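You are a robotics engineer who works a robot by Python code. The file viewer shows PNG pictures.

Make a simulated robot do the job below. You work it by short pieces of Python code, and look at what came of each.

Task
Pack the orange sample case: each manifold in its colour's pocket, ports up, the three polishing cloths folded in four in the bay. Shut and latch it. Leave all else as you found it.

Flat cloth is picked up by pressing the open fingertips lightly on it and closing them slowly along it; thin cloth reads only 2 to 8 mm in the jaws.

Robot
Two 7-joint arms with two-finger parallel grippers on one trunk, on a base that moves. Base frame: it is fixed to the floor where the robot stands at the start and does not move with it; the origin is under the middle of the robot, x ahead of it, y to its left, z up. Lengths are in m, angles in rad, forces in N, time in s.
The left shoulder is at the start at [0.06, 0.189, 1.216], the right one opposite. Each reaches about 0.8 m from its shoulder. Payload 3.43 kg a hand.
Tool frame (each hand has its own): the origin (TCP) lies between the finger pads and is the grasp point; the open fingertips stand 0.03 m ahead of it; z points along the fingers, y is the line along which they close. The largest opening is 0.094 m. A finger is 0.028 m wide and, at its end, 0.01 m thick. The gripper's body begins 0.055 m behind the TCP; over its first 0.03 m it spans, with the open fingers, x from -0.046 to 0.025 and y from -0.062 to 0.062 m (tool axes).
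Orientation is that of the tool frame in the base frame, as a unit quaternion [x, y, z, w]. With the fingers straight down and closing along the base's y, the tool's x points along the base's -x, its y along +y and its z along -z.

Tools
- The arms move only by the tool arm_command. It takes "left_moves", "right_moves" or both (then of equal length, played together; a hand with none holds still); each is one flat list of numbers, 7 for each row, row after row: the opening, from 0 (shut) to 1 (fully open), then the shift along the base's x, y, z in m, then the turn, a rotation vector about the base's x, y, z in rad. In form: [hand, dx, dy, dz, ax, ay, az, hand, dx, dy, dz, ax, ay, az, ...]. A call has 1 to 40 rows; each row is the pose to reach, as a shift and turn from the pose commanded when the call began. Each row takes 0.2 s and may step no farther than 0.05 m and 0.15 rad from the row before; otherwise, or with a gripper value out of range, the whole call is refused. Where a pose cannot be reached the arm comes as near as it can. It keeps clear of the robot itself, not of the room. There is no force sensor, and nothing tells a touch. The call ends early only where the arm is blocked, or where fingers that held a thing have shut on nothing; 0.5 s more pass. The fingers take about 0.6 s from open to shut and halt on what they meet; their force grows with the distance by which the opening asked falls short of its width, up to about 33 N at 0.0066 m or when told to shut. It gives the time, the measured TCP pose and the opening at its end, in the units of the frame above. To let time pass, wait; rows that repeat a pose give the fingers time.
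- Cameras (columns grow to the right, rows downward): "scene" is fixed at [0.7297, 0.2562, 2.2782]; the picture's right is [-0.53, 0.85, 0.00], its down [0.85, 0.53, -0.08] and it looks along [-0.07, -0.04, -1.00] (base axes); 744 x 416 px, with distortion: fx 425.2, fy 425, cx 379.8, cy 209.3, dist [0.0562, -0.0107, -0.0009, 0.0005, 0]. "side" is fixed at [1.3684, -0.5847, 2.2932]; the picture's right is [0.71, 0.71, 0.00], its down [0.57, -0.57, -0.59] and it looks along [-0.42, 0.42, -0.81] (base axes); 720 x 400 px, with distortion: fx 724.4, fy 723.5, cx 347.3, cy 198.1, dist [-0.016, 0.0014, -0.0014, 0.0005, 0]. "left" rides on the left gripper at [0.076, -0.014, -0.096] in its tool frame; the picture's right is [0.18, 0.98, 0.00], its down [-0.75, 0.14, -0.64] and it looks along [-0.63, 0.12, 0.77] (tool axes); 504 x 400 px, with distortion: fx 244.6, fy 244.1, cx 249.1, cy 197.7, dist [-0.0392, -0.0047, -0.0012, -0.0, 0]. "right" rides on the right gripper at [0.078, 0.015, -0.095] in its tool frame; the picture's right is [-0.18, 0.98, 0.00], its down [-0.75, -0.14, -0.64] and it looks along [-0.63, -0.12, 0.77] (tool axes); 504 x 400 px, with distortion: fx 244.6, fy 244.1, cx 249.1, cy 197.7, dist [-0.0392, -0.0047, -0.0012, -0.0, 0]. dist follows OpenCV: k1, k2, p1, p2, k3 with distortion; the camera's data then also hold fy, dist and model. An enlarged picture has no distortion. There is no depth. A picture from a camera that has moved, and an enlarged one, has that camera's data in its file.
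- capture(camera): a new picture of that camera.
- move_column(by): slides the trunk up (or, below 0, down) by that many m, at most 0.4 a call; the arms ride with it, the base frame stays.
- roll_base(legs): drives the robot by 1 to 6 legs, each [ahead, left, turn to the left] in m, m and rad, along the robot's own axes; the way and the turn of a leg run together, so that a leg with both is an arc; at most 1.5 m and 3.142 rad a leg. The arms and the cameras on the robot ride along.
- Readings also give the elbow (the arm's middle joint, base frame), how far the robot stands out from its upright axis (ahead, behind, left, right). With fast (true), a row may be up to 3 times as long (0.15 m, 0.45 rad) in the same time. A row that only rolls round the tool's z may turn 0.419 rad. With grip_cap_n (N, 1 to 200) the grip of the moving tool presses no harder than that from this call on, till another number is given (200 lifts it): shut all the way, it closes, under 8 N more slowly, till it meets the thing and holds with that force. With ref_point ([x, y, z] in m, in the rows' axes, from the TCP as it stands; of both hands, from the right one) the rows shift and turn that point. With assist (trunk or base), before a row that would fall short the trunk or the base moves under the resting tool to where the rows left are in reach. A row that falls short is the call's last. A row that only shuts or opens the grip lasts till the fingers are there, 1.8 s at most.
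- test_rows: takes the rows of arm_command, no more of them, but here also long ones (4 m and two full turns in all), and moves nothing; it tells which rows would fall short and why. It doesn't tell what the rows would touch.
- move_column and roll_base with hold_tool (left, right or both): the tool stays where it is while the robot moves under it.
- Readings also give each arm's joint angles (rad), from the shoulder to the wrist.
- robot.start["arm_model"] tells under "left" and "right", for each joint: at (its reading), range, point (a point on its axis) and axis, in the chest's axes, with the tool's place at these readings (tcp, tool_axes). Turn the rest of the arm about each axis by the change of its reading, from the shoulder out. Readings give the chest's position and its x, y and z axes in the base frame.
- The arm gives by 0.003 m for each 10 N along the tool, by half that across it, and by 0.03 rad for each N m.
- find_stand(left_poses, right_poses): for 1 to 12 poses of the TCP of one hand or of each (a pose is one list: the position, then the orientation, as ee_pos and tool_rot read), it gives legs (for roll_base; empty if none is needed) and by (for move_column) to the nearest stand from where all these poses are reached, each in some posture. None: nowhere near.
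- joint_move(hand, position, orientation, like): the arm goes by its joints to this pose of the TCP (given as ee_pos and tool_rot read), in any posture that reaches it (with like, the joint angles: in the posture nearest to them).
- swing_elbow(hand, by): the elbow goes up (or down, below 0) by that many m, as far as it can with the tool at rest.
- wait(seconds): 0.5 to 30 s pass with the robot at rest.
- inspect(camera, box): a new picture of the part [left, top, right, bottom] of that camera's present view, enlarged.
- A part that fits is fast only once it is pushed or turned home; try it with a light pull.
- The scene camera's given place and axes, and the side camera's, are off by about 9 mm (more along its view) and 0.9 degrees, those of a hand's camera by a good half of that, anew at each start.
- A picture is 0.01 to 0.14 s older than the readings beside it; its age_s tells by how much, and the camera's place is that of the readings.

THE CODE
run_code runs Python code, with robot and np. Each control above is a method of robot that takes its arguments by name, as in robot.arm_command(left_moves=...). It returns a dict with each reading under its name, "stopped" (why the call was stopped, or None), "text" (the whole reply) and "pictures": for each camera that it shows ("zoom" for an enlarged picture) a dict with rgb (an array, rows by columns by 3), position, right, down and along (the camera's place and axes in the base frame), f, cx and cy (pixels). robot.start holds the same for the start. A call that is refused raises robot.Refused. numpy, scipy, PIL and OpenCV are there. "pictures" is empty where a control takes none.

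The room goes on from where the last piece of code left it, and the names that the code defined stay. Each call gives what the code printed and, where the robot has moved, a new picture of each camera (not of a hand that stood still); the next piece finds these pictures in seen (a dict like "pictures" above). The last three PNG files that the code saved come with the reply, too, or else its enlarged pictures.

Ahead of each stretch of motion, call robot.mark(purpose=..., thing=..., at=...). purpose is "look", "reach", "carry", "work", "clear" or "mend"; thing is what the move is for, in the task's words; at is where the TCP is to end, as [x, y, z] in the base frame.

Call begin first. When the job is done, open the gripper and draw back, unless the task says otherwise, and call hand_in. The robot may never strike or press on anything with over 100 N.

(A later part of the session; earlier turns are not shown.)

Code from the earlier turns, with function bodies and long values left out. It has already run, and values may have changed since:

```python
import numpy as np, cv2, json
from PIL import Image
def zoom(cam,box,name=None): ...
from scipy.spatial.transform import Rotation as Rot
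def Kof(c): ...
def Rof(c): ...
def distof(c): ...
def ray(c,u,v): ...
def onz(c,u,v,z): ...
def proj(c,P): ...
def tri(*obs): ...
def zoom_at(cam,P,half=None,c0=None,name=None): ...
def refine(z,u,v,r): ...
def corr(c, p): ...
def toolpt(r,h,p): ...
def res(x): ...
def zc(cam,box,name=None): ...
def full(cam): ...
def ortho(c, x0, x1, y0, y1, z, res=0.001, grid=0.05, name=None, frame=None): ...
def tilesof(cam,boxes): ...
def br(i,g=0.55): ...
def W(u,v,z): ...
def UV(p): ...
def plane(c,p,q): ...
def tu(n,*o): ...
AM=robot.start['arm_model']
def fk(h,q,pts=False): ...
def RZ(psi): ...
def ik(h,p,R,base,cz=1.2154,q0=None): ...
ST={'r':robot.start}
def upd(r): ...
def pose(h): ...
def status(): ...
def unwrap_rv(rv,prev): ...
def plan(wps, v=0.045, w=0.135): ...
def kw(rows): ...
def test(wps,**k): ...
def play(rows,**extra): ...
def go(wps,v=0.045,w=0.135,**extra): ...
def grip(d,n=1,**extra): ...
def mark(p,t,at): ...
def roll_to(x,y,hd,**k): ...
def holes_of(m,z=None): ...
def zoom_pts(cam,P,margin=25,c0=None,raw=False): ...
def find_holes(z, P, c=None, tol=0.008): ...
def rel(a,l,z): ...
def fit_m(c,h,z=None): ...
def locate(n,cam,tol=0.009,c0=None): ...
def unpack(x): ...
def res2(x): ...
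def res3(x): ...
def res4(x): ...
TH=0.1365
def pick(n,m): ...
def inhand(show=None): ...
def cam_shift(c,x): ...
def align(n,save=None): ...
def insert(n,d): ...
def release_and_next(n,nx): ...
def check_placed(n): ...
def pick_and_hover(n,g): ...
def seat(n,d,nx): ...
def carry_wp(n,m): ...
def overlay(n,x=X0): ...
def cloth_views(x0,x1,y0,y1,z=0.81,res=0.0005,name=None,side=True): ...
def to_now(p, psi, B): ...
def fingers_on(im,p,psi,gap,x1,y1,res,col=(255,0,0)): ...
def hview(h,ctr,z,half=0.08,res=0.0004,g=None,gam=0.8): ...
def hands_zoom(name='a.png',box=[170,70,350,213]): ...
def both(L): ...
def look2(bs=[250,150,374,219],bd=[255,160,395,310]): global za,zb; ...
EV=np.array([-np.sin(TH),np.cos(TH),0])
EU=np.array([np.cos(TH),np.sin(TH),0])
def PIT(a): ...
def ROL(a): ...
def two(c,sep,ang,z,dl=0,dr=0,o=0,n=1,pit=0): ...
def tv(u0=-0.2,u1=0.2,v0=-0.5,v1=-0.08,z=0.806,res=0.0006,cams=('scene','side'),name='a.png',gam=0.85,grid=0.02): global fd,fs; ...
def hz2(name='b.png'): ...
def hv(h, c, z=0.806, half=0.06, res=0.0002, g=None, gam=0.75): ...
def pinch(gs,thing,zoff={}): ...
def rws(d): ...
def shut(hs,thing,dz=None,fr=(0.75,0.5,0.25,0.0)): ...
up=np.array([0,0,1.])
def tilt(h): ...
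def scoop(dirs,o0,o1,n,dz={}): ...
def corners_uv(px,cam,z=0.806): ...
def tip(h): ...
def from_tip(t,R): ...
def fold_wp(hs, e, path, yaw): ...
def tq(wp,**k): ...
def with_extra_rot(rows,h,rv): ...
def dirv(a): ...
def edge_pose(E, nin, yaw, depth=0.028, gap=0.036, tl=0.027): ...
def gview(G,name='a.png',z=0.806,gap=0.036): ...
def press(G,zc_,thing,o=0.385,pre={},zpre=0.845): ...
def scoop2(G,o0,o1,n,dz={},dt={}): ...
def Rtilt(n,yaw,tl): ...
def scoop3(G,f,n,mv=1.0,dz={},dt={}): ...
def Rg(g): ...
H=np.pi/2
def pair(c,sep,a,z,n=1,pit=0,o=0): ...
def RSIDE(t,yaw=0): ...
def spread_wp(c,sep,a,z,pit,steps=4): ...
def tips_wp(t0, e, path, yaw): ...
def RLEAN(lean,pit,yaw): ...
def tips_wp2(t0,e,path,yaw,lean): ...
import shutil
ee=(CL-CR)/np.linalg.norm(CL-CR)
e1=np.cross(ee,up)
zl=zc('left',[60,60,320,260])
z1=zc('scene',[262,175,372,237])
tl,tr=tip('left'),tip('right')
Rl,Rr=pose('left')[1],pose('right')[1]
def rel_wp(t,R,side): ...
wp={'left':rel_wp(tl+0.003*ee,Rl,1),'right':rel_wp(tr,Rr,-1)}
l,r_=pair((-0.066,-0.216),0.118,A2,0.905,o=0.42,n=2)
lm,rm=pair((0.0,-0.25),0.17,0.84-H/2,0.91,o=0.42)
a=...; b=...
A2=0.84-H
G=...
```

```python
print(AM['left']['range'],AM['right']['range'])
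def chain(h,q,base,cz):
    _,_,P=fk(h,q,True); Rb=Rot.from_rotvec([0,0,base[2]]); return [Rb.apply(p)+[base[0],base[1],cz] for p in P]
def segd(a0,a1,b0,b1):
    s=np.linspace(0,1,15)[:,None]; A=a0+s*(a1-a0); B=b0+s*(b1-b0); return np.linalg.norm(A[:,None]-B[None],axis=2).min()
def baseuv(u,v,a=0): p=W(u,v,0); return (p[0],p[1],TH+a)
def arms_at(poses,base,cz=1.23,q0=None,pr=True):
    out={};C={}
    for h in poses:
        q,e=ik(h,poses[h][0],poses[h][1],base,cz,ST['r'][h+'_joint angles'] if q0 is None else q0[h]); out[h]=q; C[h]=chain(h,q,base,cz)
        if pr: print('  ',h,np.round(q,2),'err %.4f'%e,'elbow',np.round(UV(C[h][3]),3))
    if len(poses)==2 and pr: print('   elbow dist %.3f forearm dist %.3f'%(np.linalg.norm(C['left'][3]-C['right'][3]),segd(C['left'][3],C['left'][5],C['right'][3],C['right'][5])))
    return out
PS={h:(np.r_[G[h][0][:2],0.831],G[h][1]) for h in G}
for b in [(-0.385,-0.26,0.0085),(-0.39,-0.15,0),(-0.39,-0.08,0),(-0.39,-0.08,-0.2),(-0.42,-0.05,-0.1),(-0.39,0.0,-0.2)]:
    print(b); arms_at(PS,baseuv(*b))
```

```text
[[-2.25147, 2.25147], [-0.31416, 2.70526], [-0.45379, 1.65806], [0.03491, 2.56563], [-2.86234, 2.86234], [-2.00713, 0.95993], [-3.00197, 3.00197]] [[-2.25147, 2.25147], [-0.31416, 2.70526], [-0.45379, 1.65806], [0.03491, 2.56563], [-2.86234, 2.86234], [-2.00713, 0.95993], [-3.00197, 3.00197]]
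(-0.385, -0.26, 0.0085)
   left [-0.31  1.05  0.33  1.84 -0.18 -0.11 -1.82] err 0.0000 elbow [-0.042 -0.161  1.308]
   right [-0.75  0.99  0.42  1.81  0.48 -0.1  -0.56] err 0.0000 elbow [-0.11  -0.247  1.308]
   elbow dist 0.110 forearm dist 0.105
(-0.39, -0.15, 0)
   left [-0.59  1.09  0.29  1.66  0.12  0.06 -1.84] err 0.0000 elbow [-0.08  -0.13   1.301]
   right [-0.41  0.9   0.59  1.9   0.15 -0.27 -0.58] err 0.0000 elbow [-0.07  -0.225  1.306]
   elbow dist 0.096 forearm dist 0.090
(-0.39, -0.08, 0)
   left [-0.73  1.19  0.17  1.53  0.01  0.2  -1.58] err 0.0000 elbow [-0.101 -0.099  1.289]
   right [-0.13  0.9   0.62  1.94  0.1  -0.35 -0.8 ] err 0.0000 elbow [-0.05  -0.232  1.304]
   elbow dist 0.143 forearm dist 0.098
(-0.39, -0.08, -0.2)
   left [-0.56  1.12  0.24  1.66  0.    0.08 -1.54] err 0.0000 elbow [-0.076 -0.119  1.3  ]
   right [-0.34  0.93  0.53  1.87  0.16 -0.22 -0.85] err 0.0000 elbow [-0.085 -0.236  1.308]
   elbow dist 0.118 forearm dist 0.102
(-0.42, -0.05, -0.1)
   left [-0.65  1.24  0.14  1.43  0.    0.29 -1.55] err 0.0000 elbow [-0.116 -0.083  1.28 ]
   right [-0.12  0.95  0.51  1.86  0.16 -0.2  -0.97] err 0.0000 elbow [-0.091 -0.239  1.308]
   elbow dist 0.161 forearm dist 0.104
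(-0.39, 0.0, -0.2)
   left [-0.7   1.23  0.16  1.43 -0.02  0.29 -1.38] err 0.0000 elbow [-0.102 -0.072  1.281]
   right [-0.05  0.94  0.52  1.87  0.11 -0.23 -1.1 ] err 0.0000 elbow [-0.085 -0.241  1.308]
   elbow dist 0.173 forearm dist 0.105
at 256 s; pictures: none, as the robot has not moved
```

```python
PS2={h:pose(h) for h in G}
for tgt in [(-0.45,-0.04,0.0),(-0.45,-0.04,0.1),(-0.47,-0.1,0.2)]:
    print('target',tgt); q=None
    for s in np.linspace(0,1,7):
        b=(1-s)*np.array([-0.385,-0.26,0.0085])+s*np.array(tgt); B=baseuv(*b); q=arms_at(PS2,B,q0=q,pr=False)
        C={h:chain(h,q[h],B,1.23) for h in q}; print('  %.2f elbow %.3f fore %.3f'%(s,np.linalg.norm(C['left'][3]-C['right'][3]),segd(C['left'][3],C['left'][5],C['right'][3],C['right'][5])))
for b in [(-0.45,-0.04,0),(-0.42,-0.04,0.1),(-0.39,0.0,0.1),(-0.39,0.1,0)]:
    for (u,z,pit) in [(0.035,1.11,0.1),(0.17,0.975,0.1),(0.05,0.85,0)]:
        l,r_=pair((u,0.099),0.105,0,z,pit=pit); print(b,u,z); arms_at({'left':l[:2],'right':r_[:2]},baseuv(*b))
```

```text
target (-0.45, -0.04, 0.0)
  0.00 elbow 0.115 fore 0.106
  0.17 elbow 0.106 fore 0.105
  0.33 elbow 0.106 fore 0.102
  0.50 elbow 0.119 fore 0.102
  0.67 elbow 0.142 fore 0.104
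  0.83 elbow 0.168 fore 0.106
  1.00 elbow 0.196 fore 0.106
target (-0.45, -0.04, 0.1)
  0.00 elbow 0.115 fore 0.106
  0.17 elbow 0.105 fore 0.102
  0.33 elbow 0.111 fore 0.100
  0.50 elbow 0.130 fore 0.101
  0.67 elbow 0.158 fore 0.103
  0.83 elbow 0.189 fore 0.105
  1.00 elbow 0.222 fore 0.106
target (-0.47, -0.1, 0.2)
  0.00 elbow 0.115 fore 0.106
  0.17 elbow 0.107 fore 0.103
  0.33 elbow 0.112 fore 0.101
  0.50 elbow 0.127 fore 0.100
  0.67 elbow 0.149 fore 0.101
  0.83 elbow 0.176 fore 0.103
  1.00 elbow 0.206 fore 0.104
(-0.45, -0.04, 0) 0.035 1.11
   left [ 0.01  0.53  0.02  1.82  0.    0.67 -1.58] err 0.0000 elbow [-0.198  0.149  1.484]
   right [-0.6   0.76  0.03  1.36 -0.07  0.91 -0.93] err 0.0000 elbow [-0.188 -0.091  1.433]
   elbow dist 0.246 forearm dist 0.105
(-0.45, -0.04, 0) 0.17 0.975
   left [ 0.01  1.21 -0.06  1.09  0.    0.8  -1.58] err 0.0000 elbow [-0.084  0.15   1.319]
   right [-0.47  1.48 -0.22  0.75 -0.05  0.95 -1.07] err 0.0207 elbow [-0.107 -0.085  1.261]
   elbow dist 0.243 forearm dist 0.119
(-0.45, -0.04, 0) 0.05 0.85
   left [ 0.01  1.2   0.12  1.44  0.    0.38 -1.58] err 0.0000 elbow [-0.082  0.15   1.294]
   right [-0.56  1.42  0.04  0.98  0.    0.71 -1.01] err 0.0000 elbow [-0.122 -0.061  1.238]
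   elbow dist 0.222 forearm dist 0.105
(-0.42, -0.04, 0.1) 0.035 1.11
   left [-0.1   0.5   0.03  1.86  0.    0.65 -1.57] err 0.0000 elbow [-0.194  0.152  1.489]
   right [-0.55  0.59  0.11  1.56 -0.08  0.8  -0.87] err 0.0000 elbow [-0.169 -0.092  1.461]
   elbow dist 0.247 forearm dist 0.105
(-0.42, -0.04, 0.1) 0.17 0.975
   left [-0.1   1.17 -0.04  1.17  0.    0.75 -1.57] err 0.0000 elbow [-0.077  0.152  1.331]
   right [-0.4   1.29 -0.05  0.89 -0.06  0.92 -1.04] err 0.0000 elbow [-0.068 -0.072  1.293]
   elbow dist 0.228 forearm dist 0.105
(-0.42, -0.04, 0.1) 0.05 0.85
   left [-0.1   1.17  0.14  1.49  0.    0.34 -1.57] err 0.0000 elbow [-0.072  0.152  1.299]
   right [-0.5   1.25  0.15  1.22  0.    0.52 -0.97] err 0.0000 elbow [-0.085 -0.046  1.273]
   elbow dist 0.200 forearm dist 0.105
(-0.39, 0.0, 0.1) 0.035 1.11
   left [-0.21  0.43  0.05  1.98 -0.02  0.59 -1.44] err 0.0000 elbow [-0.183  0.173  1.501]
   right [-0.51  0.45  0.15  1.77 -0.09  0.69 -0.89] err 0.0000 elbow [-0.16  -0.076  1.485]
   elbow dist 0.251 forearm dist 0.105
(-0.39, 0.0, 0.1) 0.17 0.975
   left [-0.18  1.06  0.01  1.34 -0.01  0.64 -1.48] err 0.0000 elbow [-0.058  0.168  1.355]
   right [-0.36  1.07  0.07  1.2  -0.07  0.71 -1.06] err 0.0000 elbow [-0.046 -0.051  1.342]
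   elbow dist 0.220 forearm dist 0.105
(-0.39, 0.0, 0.1) 0.05 0.85
   left [-0.2   1.12  0.19  1.6   0.    0.24 -1.47] err 0.0000 elbow [-0.048  0.161  1.309]
   right [-0.46  1.12  0.25  1.43  0.    0.35 -1.01] err 0.0000 elbow [-0.055 -0.02   1.298]
   elbow dist 0.182 forearm dist 0.105
(-0.39, 0.1, 0) 0.035 1.11
   left [-0.37  0.44  0.05  1.96 -0.06  0.61 -1.15] err 0.0000 elbow [-0.172  0.225  1.499]
   right [-0.37  0.38  0.16  1.89 -0.06  0.62 -1.15] err 0.0000 elbow [-0.174 -0.028  1.497]
   elbow dist 0.252 forearm dist 0.105
(-0.39, 0.1, 0) 0.17 0.975
   left [-0.28  1.04  0.03  1.33 -0.04  0.64 -1.26] err 0.0000 elbow [-0.05   0.208  1.356]
   right [-0.28  1.01  0.1   1.29 -0.05  0.65 -1.26] err 0.0000 elbow [-0.051 -0.01   1.355]
   elbow dist 0.218 forearm dist 0.105
(-0.39, 0.1, 0) 0.05 0.85
   left [-0.34  1.12  0.18  1.59  0.01  0.25 -1.23] err 0.0000 elbow [-0.045  0.185  1.309]
   right [-0.34  1.07  0.29  1.52 -0.    0.26 -1.23] err 0.0000 elbow [-0.048  0.011  1.307]
   elbow dist 0.174 forearm dist 0.105
at 256 s; pictures: none, as the robot has not moved
```

```python
mark('mend','white polishing cloth',pose('right')[0])
r=upd(robot.swing_elbow(hand='right',by=-0.018)); print(r['stopped']); status(); print(UV(r['right_elbow']),UV(r['left_elbow']),np.linalg.norm(np.array(r['right_elbow'])-r['left_elbow']))
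```

```text
None
left [0.6749 0.0913 0.8565] uv [-0.0202 -0.1708  0.8565] rot [ 0.022  -0.0392 -2.1603] gap 0.0424 q [-0.326, 0.941, 0.332, 1.915, -0.145, -0.082, -1.838]
right [0.61   0.0055 0.8553] uv [-0.0962 -0.2469  0.8553] rot [-0.0271 -0.0125  0.9782] gap 0.0424 q [-0.742, 0.761, 0.656, 1.752, 0.803, -0.042, -0.892]
t 258.8 base [0.3251, -0.0468, 0.145] chest [0.3298, -0.0447, 1.227] stopped None
[-0.1225 -0.262   1.3319] [-0.0489 -0.16    1.3341] 0.12581355252912943
at 259 s; pictures: scene, side
```

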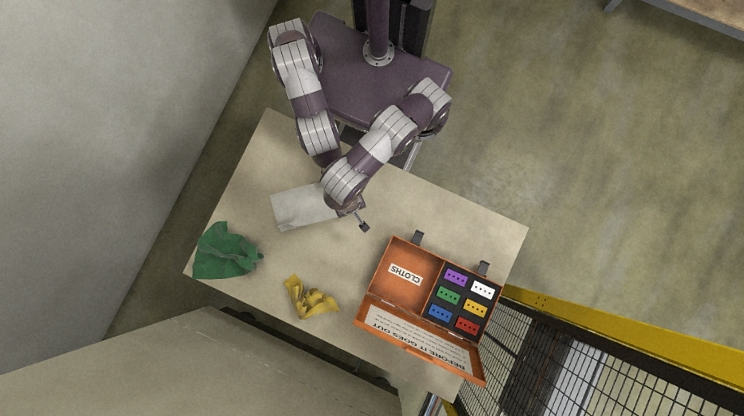

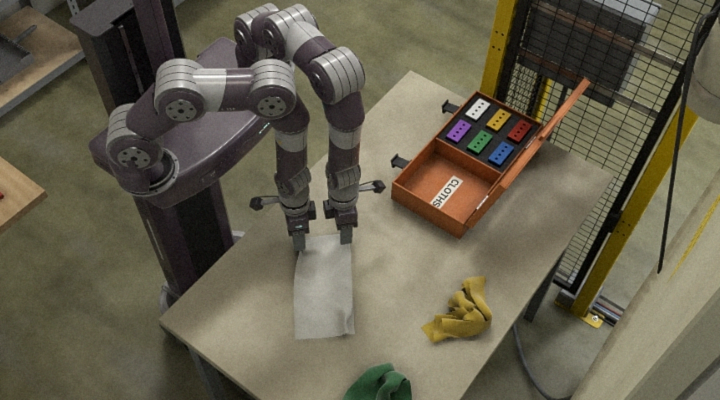

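```python
print(ST['r']['text'][-400:])
ZC={'left':0.8322,'right':0.8308}
wp={h:[([*G[h][0][:2],0.842],G[h][1],None),([*G[h][0][:2],ZC[h]],G[h][1],None,2)] for h in G}
if tq(wp):
    mark('reach','white polishing cloth',wp['left'][-1][0]); r=go(wp)
    print({h:round(r[h+'_ee_pos'][2]-ZC[h],4) for h in G},{h:tilt(h) for h in G}); status()
    print(UV(r['right_elbow']),UV(r['left_elbow']),np.linalg.norm(np.array(r['right_elbow'])-r['left_elbow']))
    hands_zoom('b.png',[150,60,370,235])
    z=zc('side',[275,215,375,271]); Image.fromarray(br(z['rgb'],0.85)).save('a.png')
```

```text
006]
right_finger_gap: 0.0424
right_joint angles: [-0.742, 0.761, 0.656, 1.752, 0.803, -0.042, -0.892]
right_elbow: [0.586, -0.013, 1.3319]
trunk travel left (down, up): [-0.799, 0.191]
robot x, y, heading: [0.3251, -0.0468, 0.145]
stands out: [0.42, 0.25, 0.27, 0.28]
chest position: [0.3298, -0.0447, 1.227]
chest axes: [[0.9893, 0.1459, -0.0016], [-0.1459, 0.9893, -0.0004], [0.0015, 0.0006, 1.0]]
3 every row is in reach
{'left': 0.0022, 'right': 0.0026} {'left': array([ 0.033 , -0.0262]), 'right': array([ 0.0325, -0.0307])}
left [0.6752 0.0904 0.8344] uv [-0.02   -0.1717  0.8344] rot [ 0.027  -0.0441 -2.1647] gap 0.0424 q [-0.325, 1.007, 0.351, 1.854, -0.134, -0.11, -1.854]
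right [0.6109 0.0072 0.8334] uv [-0.0951 -0.2454  0.8334] rot [-0.0416 -0.0208  0.9763] gap 0.0424 q [-0.75, 0.829, 0.677, 1.677, 0.791, -0.063, -0.871]
t 259.9 base [0.3251, -0.0468, 0.145] chest [0.3288, -0.0449, 1.2271] stopped None
[-0.1195 -0.2554  1.3109] [-0.0419 -0.1621  1.3118] 0.12123543211454318
at 260 s; pictures: scene, right, left, side, b.png, a.png
```

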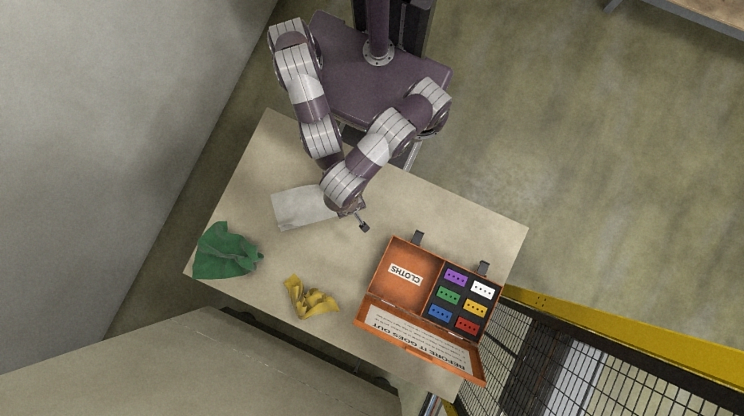

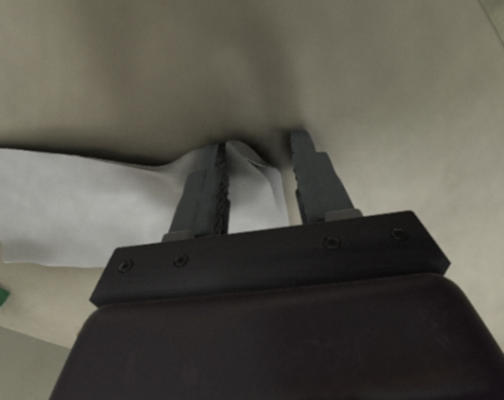

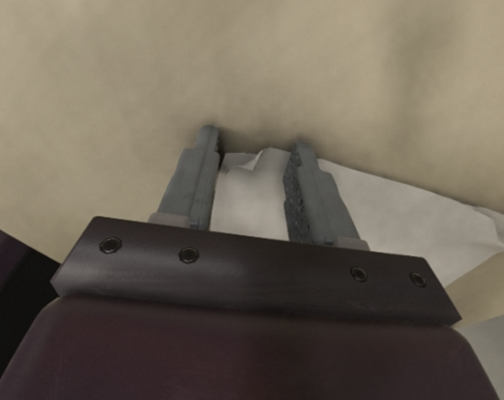

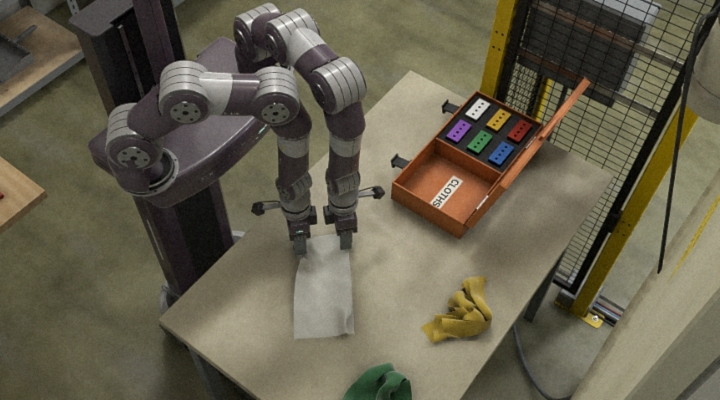

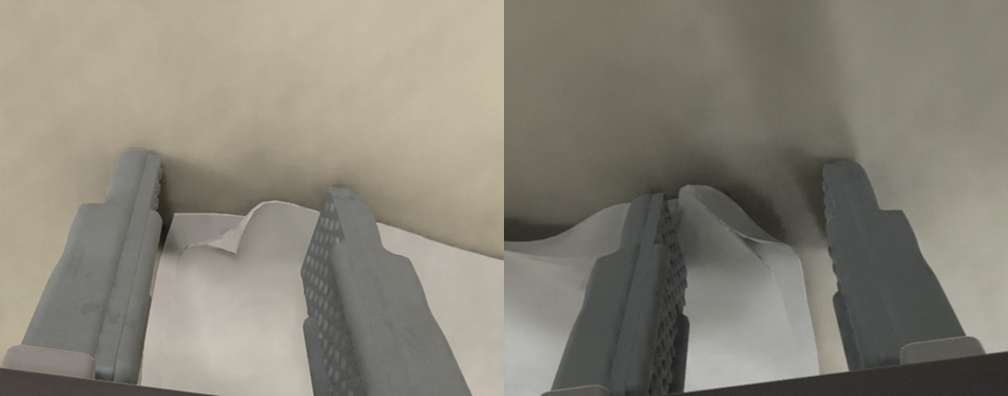

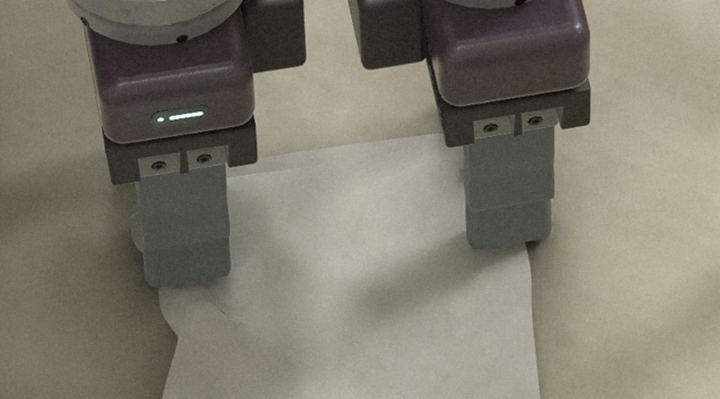

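```python
mark('reach','white polishing cloth',pose('left')[0])
r=scoop3(G,0.42,5)
hands_zoom('b.png',[170,80,350,223])
z=zc('side',[275,215,375,271]); Image.fromarray(br(z['rgb'],0.85)).save('a.png')
```

```text
gaps {'left': 0.0163, 'right': 0.0168} z {'left': 0.8344, 'right': 0.8332} 261.6
at 262 s; pictures: scene, right, left, side, b.png, a.png
```

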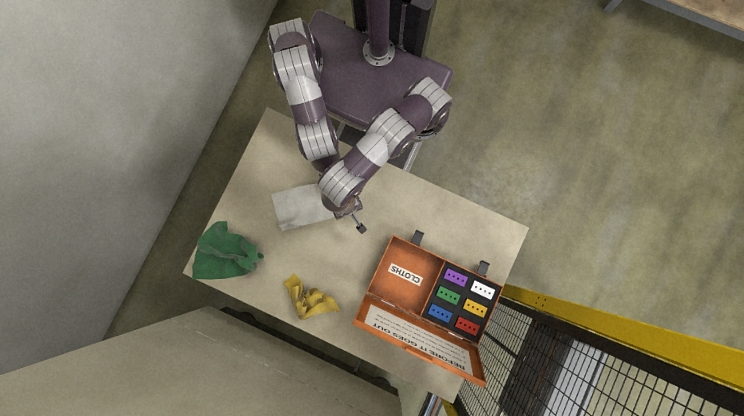

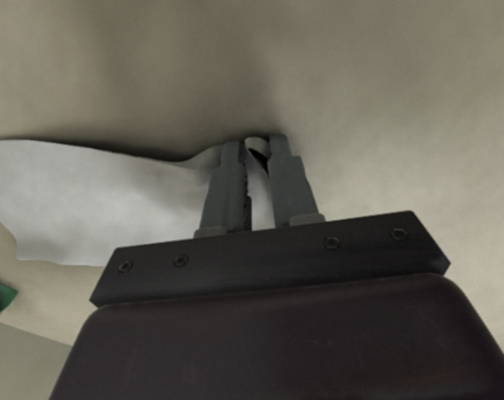

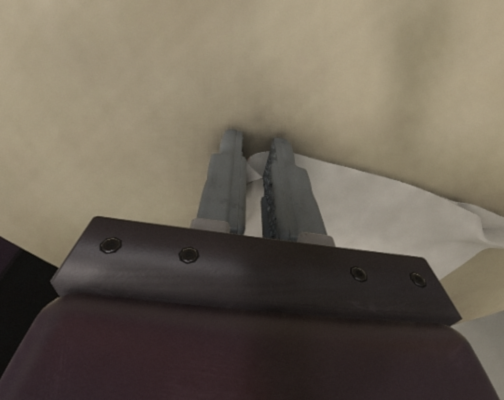

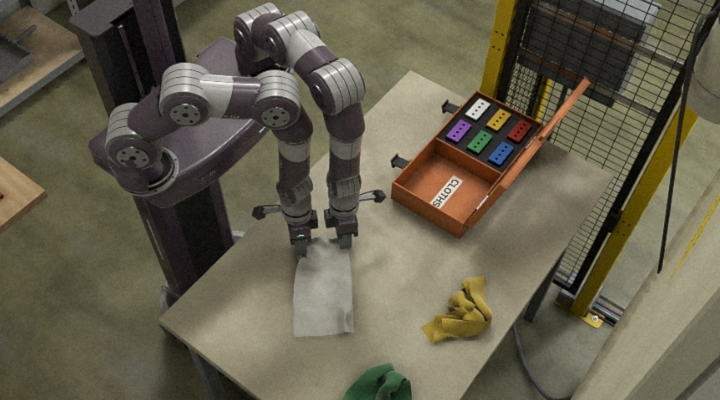

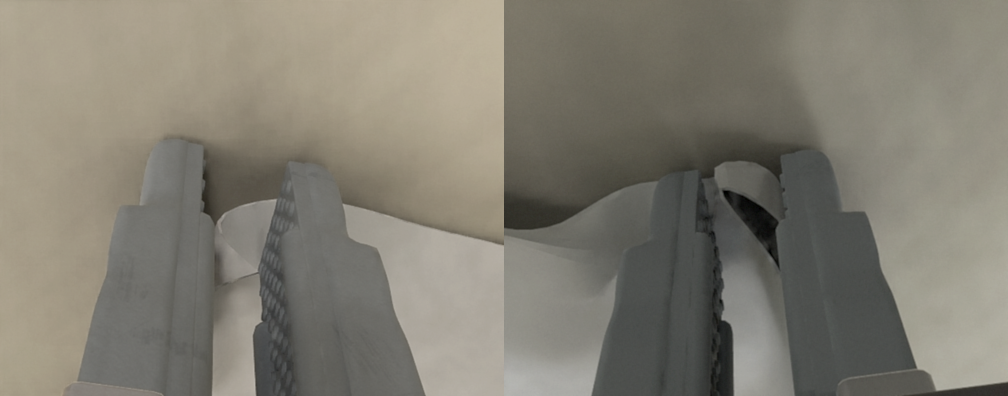

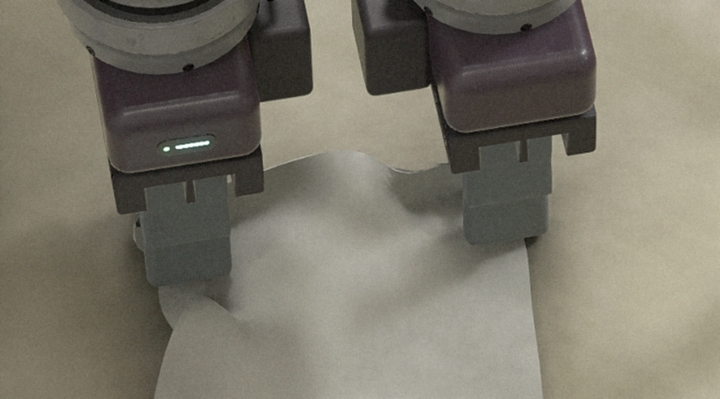

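```python
r=scoop3(G,0.0,3)
r=grip({'left':0,'right':0}); print(r['left_finger_gap'],r['right_finger_gap'])
if min(r['left_finger_gap'],r['right_finger_gap'])>0.0012:
    n=dirv(A2)
    wp={h:[(pose(h)[0]+n*0.012+[0,0,0.05],None,0,2)] for h in G}
    mark('carry','white polishing cloth',wp['left'][0][0]); go(wp)
status(); hands_zoom('b.png',[170,70,350,213])
z=zc('side',[255,205,395,345]); Image.fromarray(br(z['rgb'],0.85)).save('a.png')
```

```text
gaps {'left': 0.0016, 'right': 0.0032} z {'left': 0.835, 'right': 0.8338} 262.8
0.0016 0.0032
left [0.7023 0.0721 0.8824] uv [ 0.0043 -0.1935  0.8824] rot [ 0.0294 -0.0515 -2.1646] gap 0.0016 q [-0.363, 1.129, -0.154, 2.124, -1.089, -0.017, -0.859]
right [ 0.6391 -0.0119  0.881 ] uv [-0.0697 -0.2681  0.881 ] rot [-0.0458 -0.0187  0.9763] gap 0.0025 q [-0.644, 0.86, 0.337, 1.981, 0.848, -0.065, -1.033]
t 265.5 base [0.3251, -0.0468, 0.145] chest [0.3299, -0.0447, 1.2288] stopped None
at 266 s; pictures: scene, right, left, side, b.png, a.png
```

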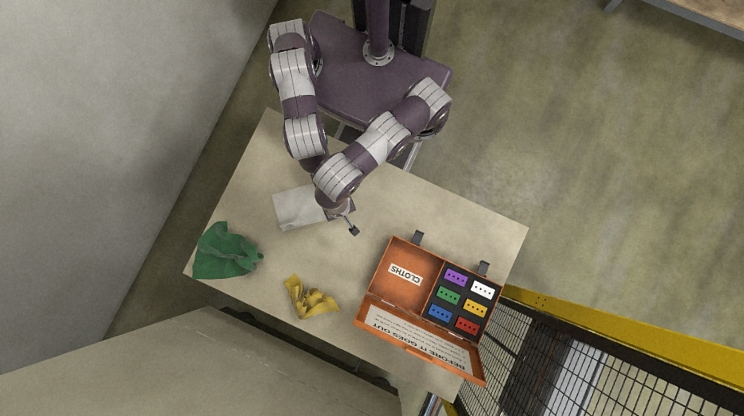

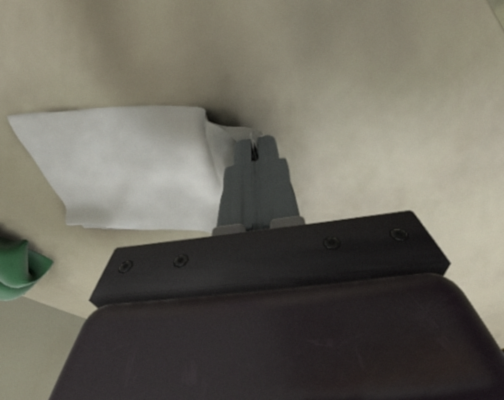

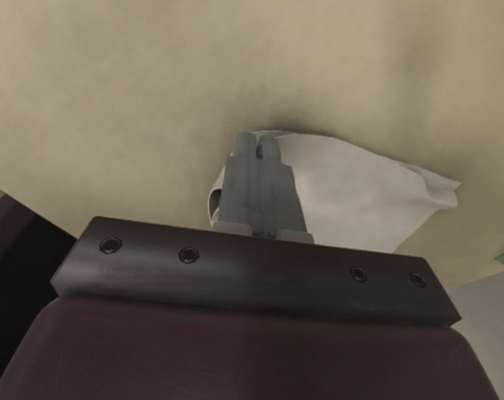

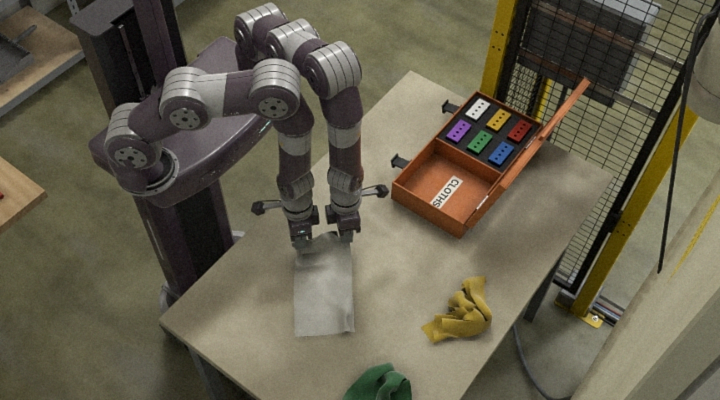

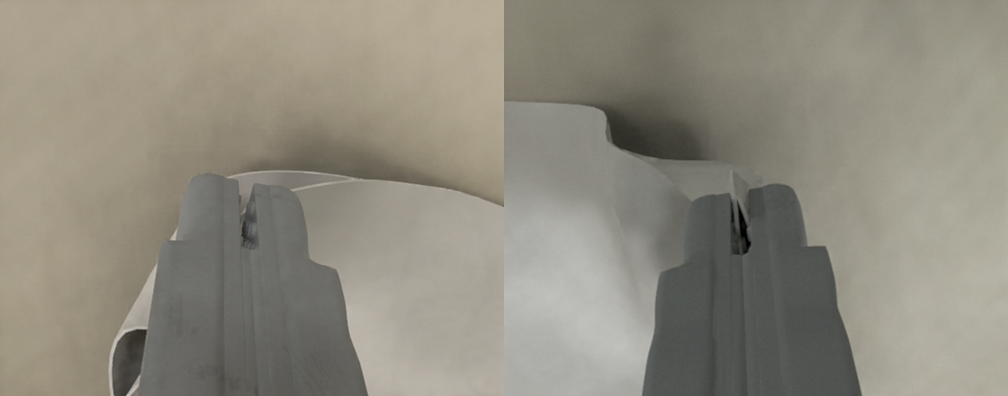

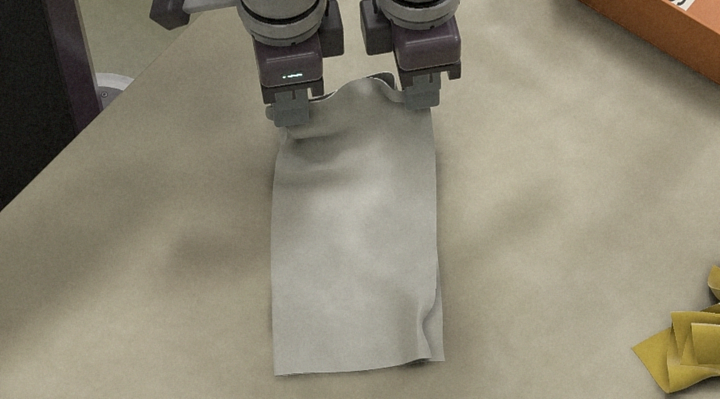

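```python
tl,tr=tip('left'),tip('right'); print(UV(tl),UV(tr),np.linalg.norm(tl-tr))
c0=UV((pose('left')[0]+pose('right')[0])/2)[:2]
L=[pair((0.005,-0.245),0.108,A2+0.18,0.97,pit=0.04,n=3),pair((0.025,-0.225),0.111,A2*0.42,1.08,pit=0.10,n=3),pair((0.03,-0.18),0.112,0,1.172,pit=0.16,n=3)]
wp=both(L); arms_at({'left':L[-1][0][:2],'right':L[-1][1][:2]},ST['r']['robot x, y, heading'])
if tq(wp):
    mark('carry','white polishing cloth',wp['left'][-1][0]); r=go(wp); status()
    look2([230,140,400,260],[240,130,420,330]); hands_zoom('b.png',[130,50,390,260])
```

```text
[ 0.0054 -0.1945  0.8524] [-0.0688 -0.2692  0.851 ] 0.10531783626545138
   left [-0.17  0.41 -0.34  2.25 -0.04  0.67 -1.38] err 0.0000 elbow [-0.222 -0.089  1.532]
   right [-0.57  0.4  -0.03  1.86 -0.12  0.78 -0.91] err 0.0000 elbow [-0.199 -0.366  1.512]
   elbow dist 0.278 forearm dist 0.112
9 left hand would fall short: row 1, 2, 3, 4, 5, 6, 7, 8, 9 (row 1: the arm can't take that pose from this posture; short by 0.029 m and 0.052 rad; another posture of the arm reaches the last pose; with assist the robot looks for a place from which the rows are in reach) | right hand would fall short: row 3, 4, 5, 6, 7, 8, 9 (row 3:
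at 266 s; pictures: scene, side
```

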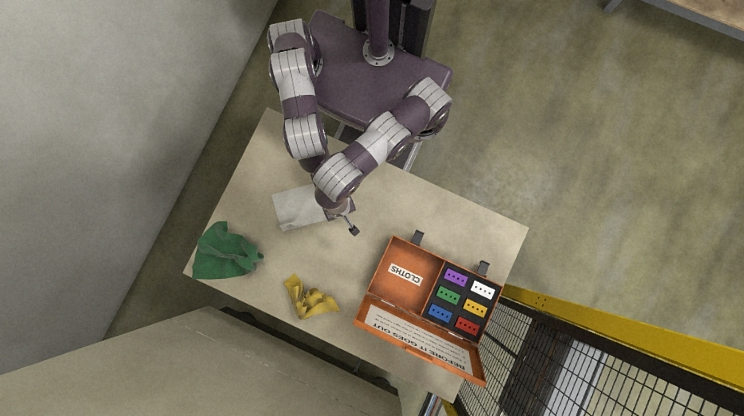

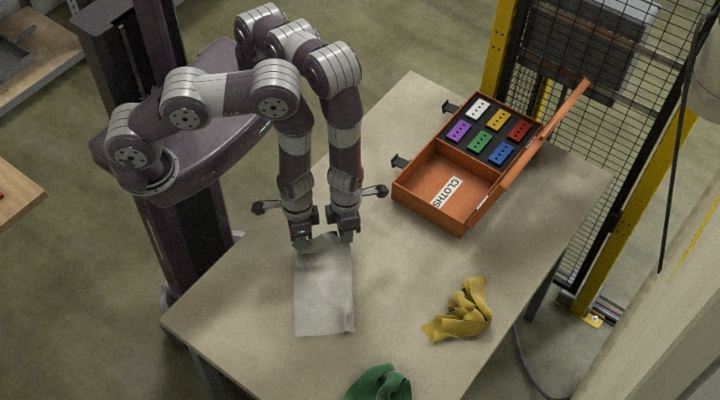

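```python
print(robot.test_rows(**kw(plan(wp)))['text'])
def tq2(wp,**k):
    rows=plan(wp,**k); n=len(next(iter(rows.values()))); t=robot.test_rows(**kw(rows)); print(n,t['text'][:900].replace('\n',' | ')); return 'every row is in reach' in t['text']
pl,Rl=pose('left'); pr,Rr=pose('right')
for d in ([0,0,0.08],[0.05,0,0.05],[0.04,-0.04,0.08],[0.08,0,0.08]):
    dd=d[0]*EU+d[1]*EV+d[2]*up
    print(d); tq2({'left':[(pl+dd,Rl,0,4)],'right':[(pr+dd,Rr,0,4)]})
print('pair'); tq2(both([pair((0.005,-0.245),0.108,A2+0.18,0.97,pit=0.04,n=8)]))
tq2(both([pair((0.03,-0.245),0.112,A2+0.3,0.97,pit=0.0,n=8)]))
```

```text
left hand would fall short: row 1, 2, 3, 4, 5, 6, 7, 8, 9 (row 1: the arm can't take that pose from this posture; short by 0.029 m and 0.052 rad; another posture of the arm reaches the last pose; with assist the robot looks for a place from which the rows are in reach)
right hand would fall short: row 3, 4, 5, 6, 7, 8, 9 (row 3: joint 7 at its end (1 is at the shoulder); short by 0.032 m and 0.07 rad; no clear posture reaches the last pose from here; it does with the base 0.071 m ahead and 0.071 to the left; with assist the robot looks for a place from which the rows are in reach)
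[0, 0, 0.08]
4 left hand would fall short: row 3, 4 (row 3: joint 5 at its end (1 is at the shoulder); short by 0.02 m and 0.0 rad; another posture of the arm reaches the last pose; with assist the robot looks for a place from which the rows are in reach)
[0.05, 0, 0.05]
4 left hand would fall short: row 1, 2, 3, 4 (row 1: the arm can't take that pose from this posture; short by 0.017 m and 0.0 rad; another posture of the arm reaches the last pose; with assist the robot looks for a place from which the rows are in reach) | right hand would fall short: row 4 (row 4: joint 7 at its end (1 is at the shoulder); short by 0.005 m and 0.0 rad; the last pose is in reach with the trunk moved by 0.05 m; with assist the robot looks for a place from which the rows are in reach)
[0.04, -0.04, 0.08]
4 left hand would fall short: row 1, 2, 3, 4 (row 1: the arm can't take that pose from this posture; short by 0.023 m and 0.0 rad; the last pose is in reach with the trunk moved by -0.05 m; with assist the robot looks for a place from which the rows are in reach) | right hand would fall short: row 4 (row 4: joint 7 at its end (1 is at the shoulder); short by 0.006 m and 0.0 rad; another posture of the arm reaches the last pose; with assist the robot looks for a place from which the rows are in reach)
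[0.08, 0, 0.08]
4 left hand would fall short: row 1, 2, 3, 4 (row 1: the arm can't take that pose from this posture; short by 0.027 m and 0.0 rad; another posture of the arm reaches the last pose; with assist the robot looks for a place from which the rows are in reach) | right hand would fall short: row 3, 4 (row 3: joint 7 at its end (1 is at the shoulder); short by 0.019 m and 0.0 rad; the last pose is in reach with the trunk moved by 0.05 m; with assist the robot looks for a place from which the rows are in reach)
pair
8 left hand would fall short: row 1, 2, 3, 4, 5, 6, 7, 8 (row 1: the arm can't take that pose from this posture; short by 0.01 m and 0.017 rad; another posture of the arm reaches the last pose; with assist the robot looks for a place from which the rows are in reach) | right hand would fall short: row 6, 7, 8 (row 6: joint 7 at its end (1 is at the shoulder); short by 0.007 m and 0.017 rad; another posture of the arm reaches the last pose; with assist the robot looks for a place from which the rows are in reach)
8 left hand would fall short: row 1, 2, 3, 4, 5, 6, 7, 8 (row 1: the arm can't take that pose from this posture; short by 0.012 m and 0.035 rad; another posture of the arm reaches the last pose; with assist the robot looks for a place from which the rows are in reach) | right hand would fall short: row 4, 5, 6, 7, 8 (row 4: joint 7 at its end (1 is at the shoulder); short by 0.008 m and 0.017 rad; another posture of the arm reaches the last pose; with assist the robot looks for a place from which the rows are in reach)
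at 266 s; pictures: scene, side
```

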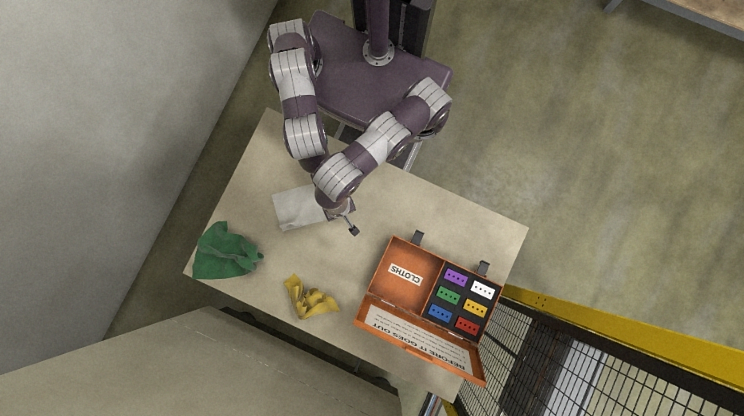

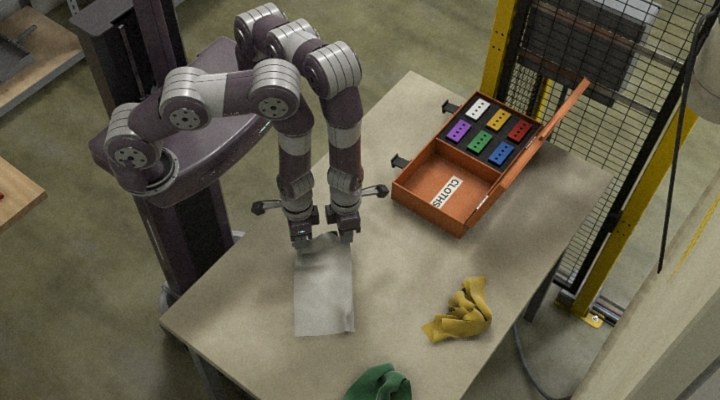

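```python
B=ST['r']['robot x, y, heading']; cz=ST['r']['chest position'][2]
def world_fk(h,q,B,cz):
    p,R=fk(h,q); Rb=Rot.from_rotvec([0,0,B[2]]); return Rb.apply(p)+[B[0],B[1],cz],Rb*Rot.from_matrix(R)
JM={}
for h,dv,a,dz in (('right',(0.85,0.52),0.17,0.012),('left',(0.9,-0.43),0.17,0.012)):
    p,R=pose(h); t=tip(h)+[0,0,dz]; d=dv[0]*EU+dv[1]*EV; d/=np.linalg.norm(d)
    yaw=TH+A2+(H if h=='right' else -H)
    R1=Rot.from_rotvec(-a*np.cross(up,d))*RZ(yaw); p1=from_tip(t,R1)
    q0=np.array(ST['r'][h+'_joint angles']); ql=q0.copy(); ql[6]+=ql[4]; ql[4]=0; ql[5]=0.2; ql[2]=0.25
    q1,e=ik(h,p1,R1,B,cz,ql); print(h,np.round(q0,2),np.round(q1,2),e)
    for s in np.linspace(0,1,6):
        q=(1-s)*q0+s*q1; pp,RR=world_fk(h,q,B,cz); print('   ',np.round(UV(pp+RR.apply([0,0,.03])),4),np.round(UV(chain(h,q,B,cz)[3]),3))
    JM[h]=(p1,R1,q1)
```

```text
right [-0.64  0.86  0.34  1.98  0.85 -0.06 -1.03] [-0.61  0.81  0.37  2.09  0.04 -0.3  -0.26] 1.3810565920516032e-06
    [-0.0743 -0.2715  0.8527] [-0.103 -0.279  1.359]
    [-0.0704 -0.2776  0.8544] [-0.103 -0.281  1.361]
    [-0.0672 -0.2802  0.8563] [-0.103 -0.283  1.362]
    [-0.0654 -0.2794  0.8583] [-0.102 -0.285  1.364]
    [-0.0657 -0.2755  0.8605] [-0.102 -0.287  1.366]
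    [-0.0688 -0.2692  0.863 ] [-0.102 -0.29   1.367]
left [-0.36  1.13 -0.15  2.12 -1.09 -0.02 -0.86] [-0.35  0.94  0.15  2.07 -0.11 -0.18 -1.85] 1.6332879061205271e-06
    [ 0.0008 -0.197   0.8547] [-0.053 -0.174  1.358]
    [-0.002  -0.2008  0.8566] [-0.054 -0.173  1.36 ]
    [-0.0023 -0.2032  0.8585] [-0.056 -0.171  1.362]
    [-0.0007 -0.2032  0.8605] [-0.057 -0.17   1.364]
    [ 0.0021 -0.2005  0.8625] [-0.059 -0.169  1.365]
    [ 0.0054 -0.1945  0.8644] [-0.061 -0.167  1.367]
at 266 s; pictures: none, as the robot has not moved
```

```python
def tq3(wp,**k):
    rows=plan(wp,**k); n=len(next(iter(rows.values())))
    if n>40: return False,'too long %d'%n,n
    t=robot.test_rows(**kw(rows))['text']; return 'every row is in reach' in t,t,n
def lean_pose(h,t,dv,a,yaw):
    d=dv[0]*EU+dv[1]*EV; d/=np.linalg.norm(d); R1=Rot.from_rotvec(-a*np.cross(up,d))*RZ(yaw); return from_tip(t,R1),R1
import re
def short(t): return ' | '.join(re.sub(r'; (another|no clear|the last|with assist).*','',x)[:150] for x in t.split('\n'))
for a in (0.12,0.2,0.3):
  for dz in (0.01,0.04):
    w1={'right':lean_pose('right',tip('right')+[0,0,dz],(0.85,0.52),a,TH+A2+H),'left':lean_pose('left',tip('left')+[0,0,dz],(0.9,-0.43),a,TH+A2-H)}
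    L=[pair((0.0,-0.235),0.112,A2+0.3,1.0,pit=a,n=3),pair((0.02,-0.22),0.114,A2*0.25,1.09,pit=0.15,n=3),pair((0.03,-0.18),0.114,0,1.172,pit=0.16,n=3)]
    wp=both(L)
    for h in wp: wp[h]=[(*w1[h],0,4)]+wp[h]
    ok,t,n=tq3(wp); print(a,dz,n,ok,short(t))
```

```text
0.12 0.01 14 False right hand would fall short: row 8, 9, 10, 11, 12, 13, 14 (row 8: joint 7 at its end (1 is at the shoulder); short by 0.012 m and 0.035 rad
0.12 0.04 13 False right hand would fall short: row 7, 8, 9, 10, 11, 12, 13 (row 7: joint 7 at its end (1 is at the shoulder); short by 0.012 m and 0.035 rad
0.2 0.01 14 False left hand would fall short: row 1, 2, 8, 9, 10, 11, 12, 13, 14 (row 1: the arm can't take that pose from this posture; short by 0.003 m and 0.052 rad | right hand would fall short: row 9, 10, 11, 12, 13, 14 (row 9: joint 7 at its end (1 is at the shoulder); short by 0.009 m and 0.017 rad
0.2 0.04 13 False left hand would fall short: row 1 (row 1: the arm can't take that pose from this posture; short by 0.004 m and 0.052 rad | right hand would fall short: row 8, 9, 10, 11, 12, 13 (row 8: joint 7 at its end (1 is at the shoulder); short by 0.01 m and 0.035 rad
0.3 0.01 14 False left hand would fall short: row 1, 2, 9, 10, 11, 12, 13, 14 (row 1: the arm can't take that pose from this posture; short by 0.004 m and 0.087 rad | right hand would fall short: row 10, 11, 12, 13, 14 (row 10: joint 7 at its end (1 is at the shoulder); short by 0.022 m and 0.07 rad
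0.3 0.04 14 False left hand would fall short: row 1, 2, 9, 10, 11, 12, 13, 14 (row 1: the arm can't take that pose from this posture; short by 0.007 m and 0.087 rad | right hand would fall short: row 10, 11, 12, 13, 14 (row 10: joint 7 at its end (1 is at the shoulder); short by 0.023 m and 0.07 rad
at 266 s; pictures: scene, side
```

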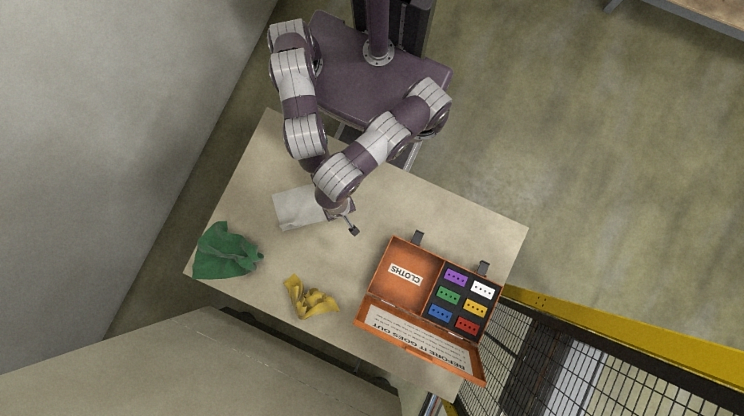

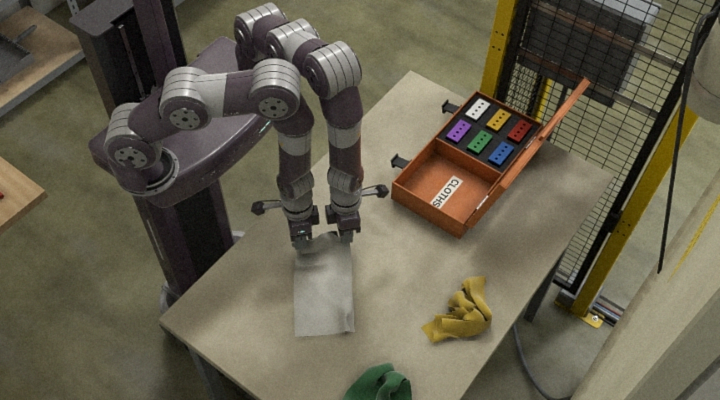

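```python
def tips_pair(c,sep,a,z,leanL,leanR,n=3,o=0):
    # c: (u,v) midpoint of the tips, z: tip height; lean: (du,dv) of the finger direction
    e=dirv(a+H); out=[]
    for s,ln,y in ((1,leanL,-H),(-1,leanR,H)):
        t=W(c[0],c[1],z)+s*e*sep/2; R=Rot.from_rotvec(-np.cross(up,ln[0]*EU+ln[1]*EV))*RZ(TH+a+y); out.append((from_tip(t,R),R,o,n))
    return tuple(out)
res=[]
for lr in [(0.08,0.06),(0.05,0.09),(0.1,0.1),(0.0,0.06),(0.0,0.1),(0.04,0.04),(0.06,0.13)]:
    L=[tips_pair((-0.028,-0.234),0.106,A2,0.89,(0.108,-0.05),lr,4),tips_pair((-0.005,-0.235),0.11,A2+0.2,0.97,(0.11,-0.04),lr),tips_pair((0.02,-0.22),0.113,A2*0.35,1.06,(0.14,-0.02),(0.12,lr[1]*0.6)),tips_pair((0.035,-0.18),0.114,0,1.142,(0.16,0),(0.16,0))]
    wp=both(L); ok,t,n=tq3(wp); print(lr,n,ok,short(t)); res.append((lr,ok,wp))
```

```text
(0.08, 0.06) 13 False left hand would fall short: row 6, 7, 8, 9, 10, 11, 12, 13 (row 6: the arm can't take that pose from this posture; short by 0.026 m and 0.07 rad | right hand would fall short: row 13 (row 13: the arm would meet the other arm; short by 0.018 m and 0.052 rad
(0.05, 0.09) 13 False left hand would fall short: row 6, 7, 8, 9, 10, 11, 12, 13 (row 6: the arm can't take that pose from this posture; short by 0.026 m and 0.07 rad | right hand would fall short: row 13 (row 13: the arm would meet the other arm; short by 0.018 m and 0.052 rad
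(0.1, 0.1) 13 False left hand would fall short: row 6, 7, 8, 9, 10, 11, 12, 13 (row 6: the arm can't take that pose from this posture; short by 0.026 m and 0.07 rad | right hand would fall short: row 13 (row 13: the arm would meet the other arm; short by 0.016 m and 0.052 rad
(0.0, 0.06) 13 False left hand would fall short: row 6, 7, 8, 9, 10, 11, 12, 13 (row 6: the arm can't take that pose from this posture; short by 0.026 m and 0.07 rad | right hand would fall short: row 13 (row 13: the arm would meet the other arm; short by 0.018 m and 0.052 rad
(0.0, 0.1) 13 False left hand would fall short: row 6, 7, 8, 9, 10, 11, 12, 13 (row 6: the arm can't take that pose from this posture; short by 0.026 m and 0.07 rad | right hand would fall short: row 13 (row 13: the arm would meet the other arm; short by 0.016 m and 0.052 rad
(0.04, 0.04) 13 False left hand would fall short: row 6, 7, 8, 9, 10, 11, 12, 13 (row 6: the arm can't take that pose from this posture; short by 0.026 m and 0.07 rad | right hand would fall short: row 13 (row 13: the arm would meet the other arm; short by 0.019 m and 0.052 rad
(0.06, 0.13) 13 False left hand would fall short: row 6, 7, 8, 9, 10, 11, 12, 13 (row 6: the arm can't take that pose from this posture; short by 0.026 m and 0.07 rad | right hand would fall short: row 13 (row 13: the arm would meet the other arm; short by 0.016 m and 0.052 rad
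at 266 s; pictures: scene, side
```

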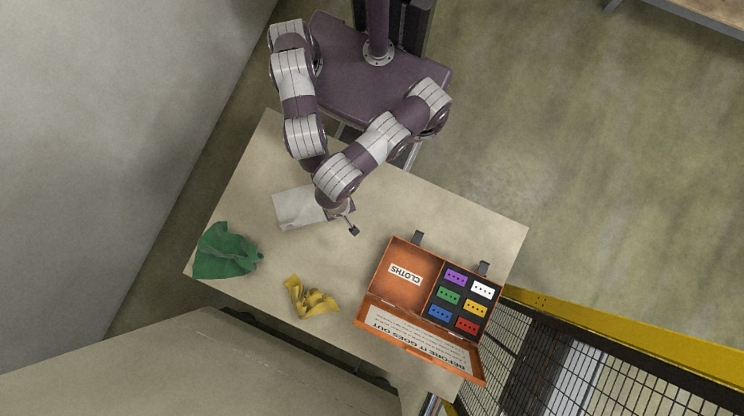

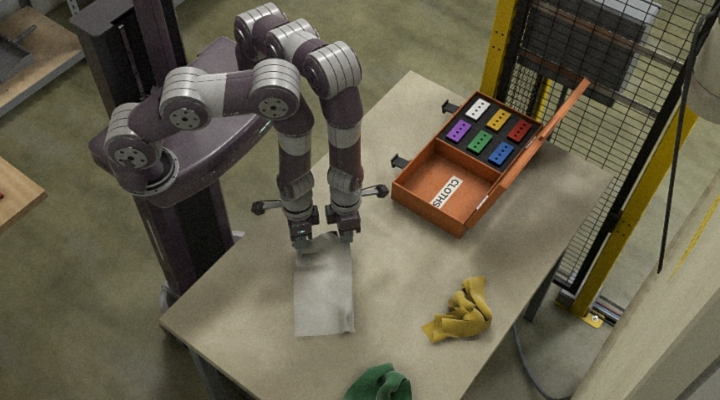

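```python
res=[]
for ll in [(0.12,0.0),(0.1,0.03),(0.06,0.02)]:
  for lr in [(0.08,0.06),(0.05,0.09),(0.04,0.04)]:
    L=[tips_pair((-0.028,-0.234),0.106,A2,0.89,(0.108,-0.04),lr,4),tips_pair((0.0,-0.235),0.111,A2+0.3,0.97,ll,lr),tips_pair((0.025,-0.22),0.114,A2*0.25,1.06,(0.14,0),(0.12,lr[1]*0.6)),tips_pair((0.035,-0.18),0.114,0,1.142,(0.16,0),(0.16,0))]
    wp=both(L); ok,t,n=tq3(wp); print(ll,lr,n,ok,short(t)); res.append((ll,lr,ok,wp))
```

```text
(0.12, 0.0) (0.08, 0.06) 13 True every row is in reach
(0.12, 0.0) (0.05, 0.09) 13 True every row is in reach
(0.12, 0.0) (0.04, 0.04) 13 True every row is in reach
(0.1, 0.03) (0.08, 0.06) 13 True every row is in reach
(0.1, 0.03) (0.05, 0.09) 13 True every row is in reach
(0.1, 0.03) (0.04, 0.04) 13 True every row is in reach
(0.06, 0.02) (0.08, 0.06) 13 True every row is in reach
(0.06, 0.02) (0.05, 0.09) 13 True every row is in reach
(0.06, 0.02) (0.04, 0.04) 13 True every row is in reach
at 266 s; pictures: scene, side
```

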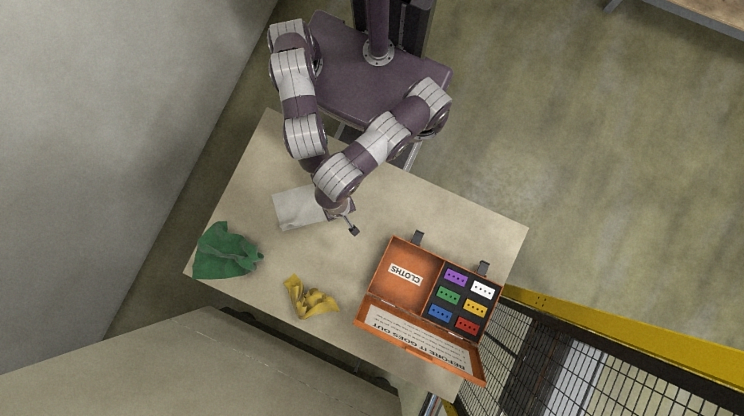

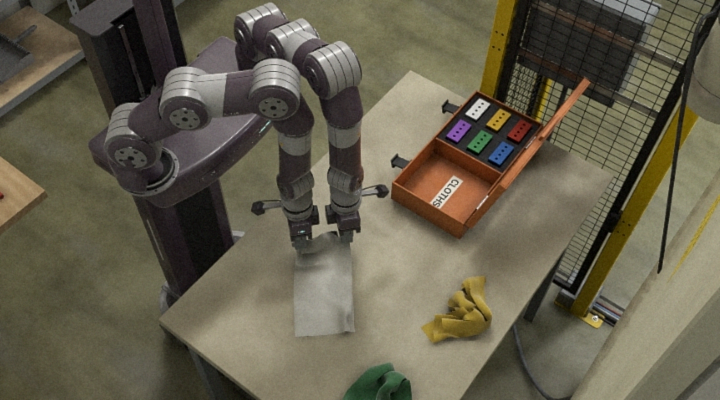

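```python
ll,lr=(0.1,0.03),(0.07,0.06)
L=[tips_pair((-0.028,-0.234),0.106,A2,0.89,(0.108,-0.04),lr,4),tips_pair((0.0,-0.235),0.109,A2+0.3,0.97,ll,lr),tips_pair((0.025,-0.22),0.111,A2*0.25,1.06,(0.14,0),(0.12,lr[1]*0.6)),tips_pair((0.035,-0.18),0.111,0,1.142,(0.16,0),(0.16,0))]
wp=both(L); ok,t,n=tq3(wp); print(ok,t,n)
if ok:
    mark('carry','white polishing cloth',wp['left'][-1][0]); r=go(wp); status()
    look2([230,140,400,260],[240,130,420,330]); hands_zoom('b.png',[130,50,390,260])
```

```text
True every row is in reach 13
left [0.7186 0.1438 1.171 ] uv [ 0.0302 -0.1247  1.171 ] rot [ 0.131  -0.1113 -1.4299] gap 0.0016 q [-0.183, 0.389, -0.335, 2.264, -0.047, 0.668, -1.361]
right [0.7328 0.0341 1.1715] uv [ 0.0294 -0.2353  1.1715] rot [-0.1201 -0.136   1.6974] gap 0.0025 q [-0.581, 0.433, -0.136, 1.943, -0.131, 0.771, -0.887]
t 269.2 base [0.3251, -0.0468, 0.145] chest [0.3296, -0.0446, 1.2287] stopped None
at 270 s; pictures: scene, right, left, side, a.png, b.png
```

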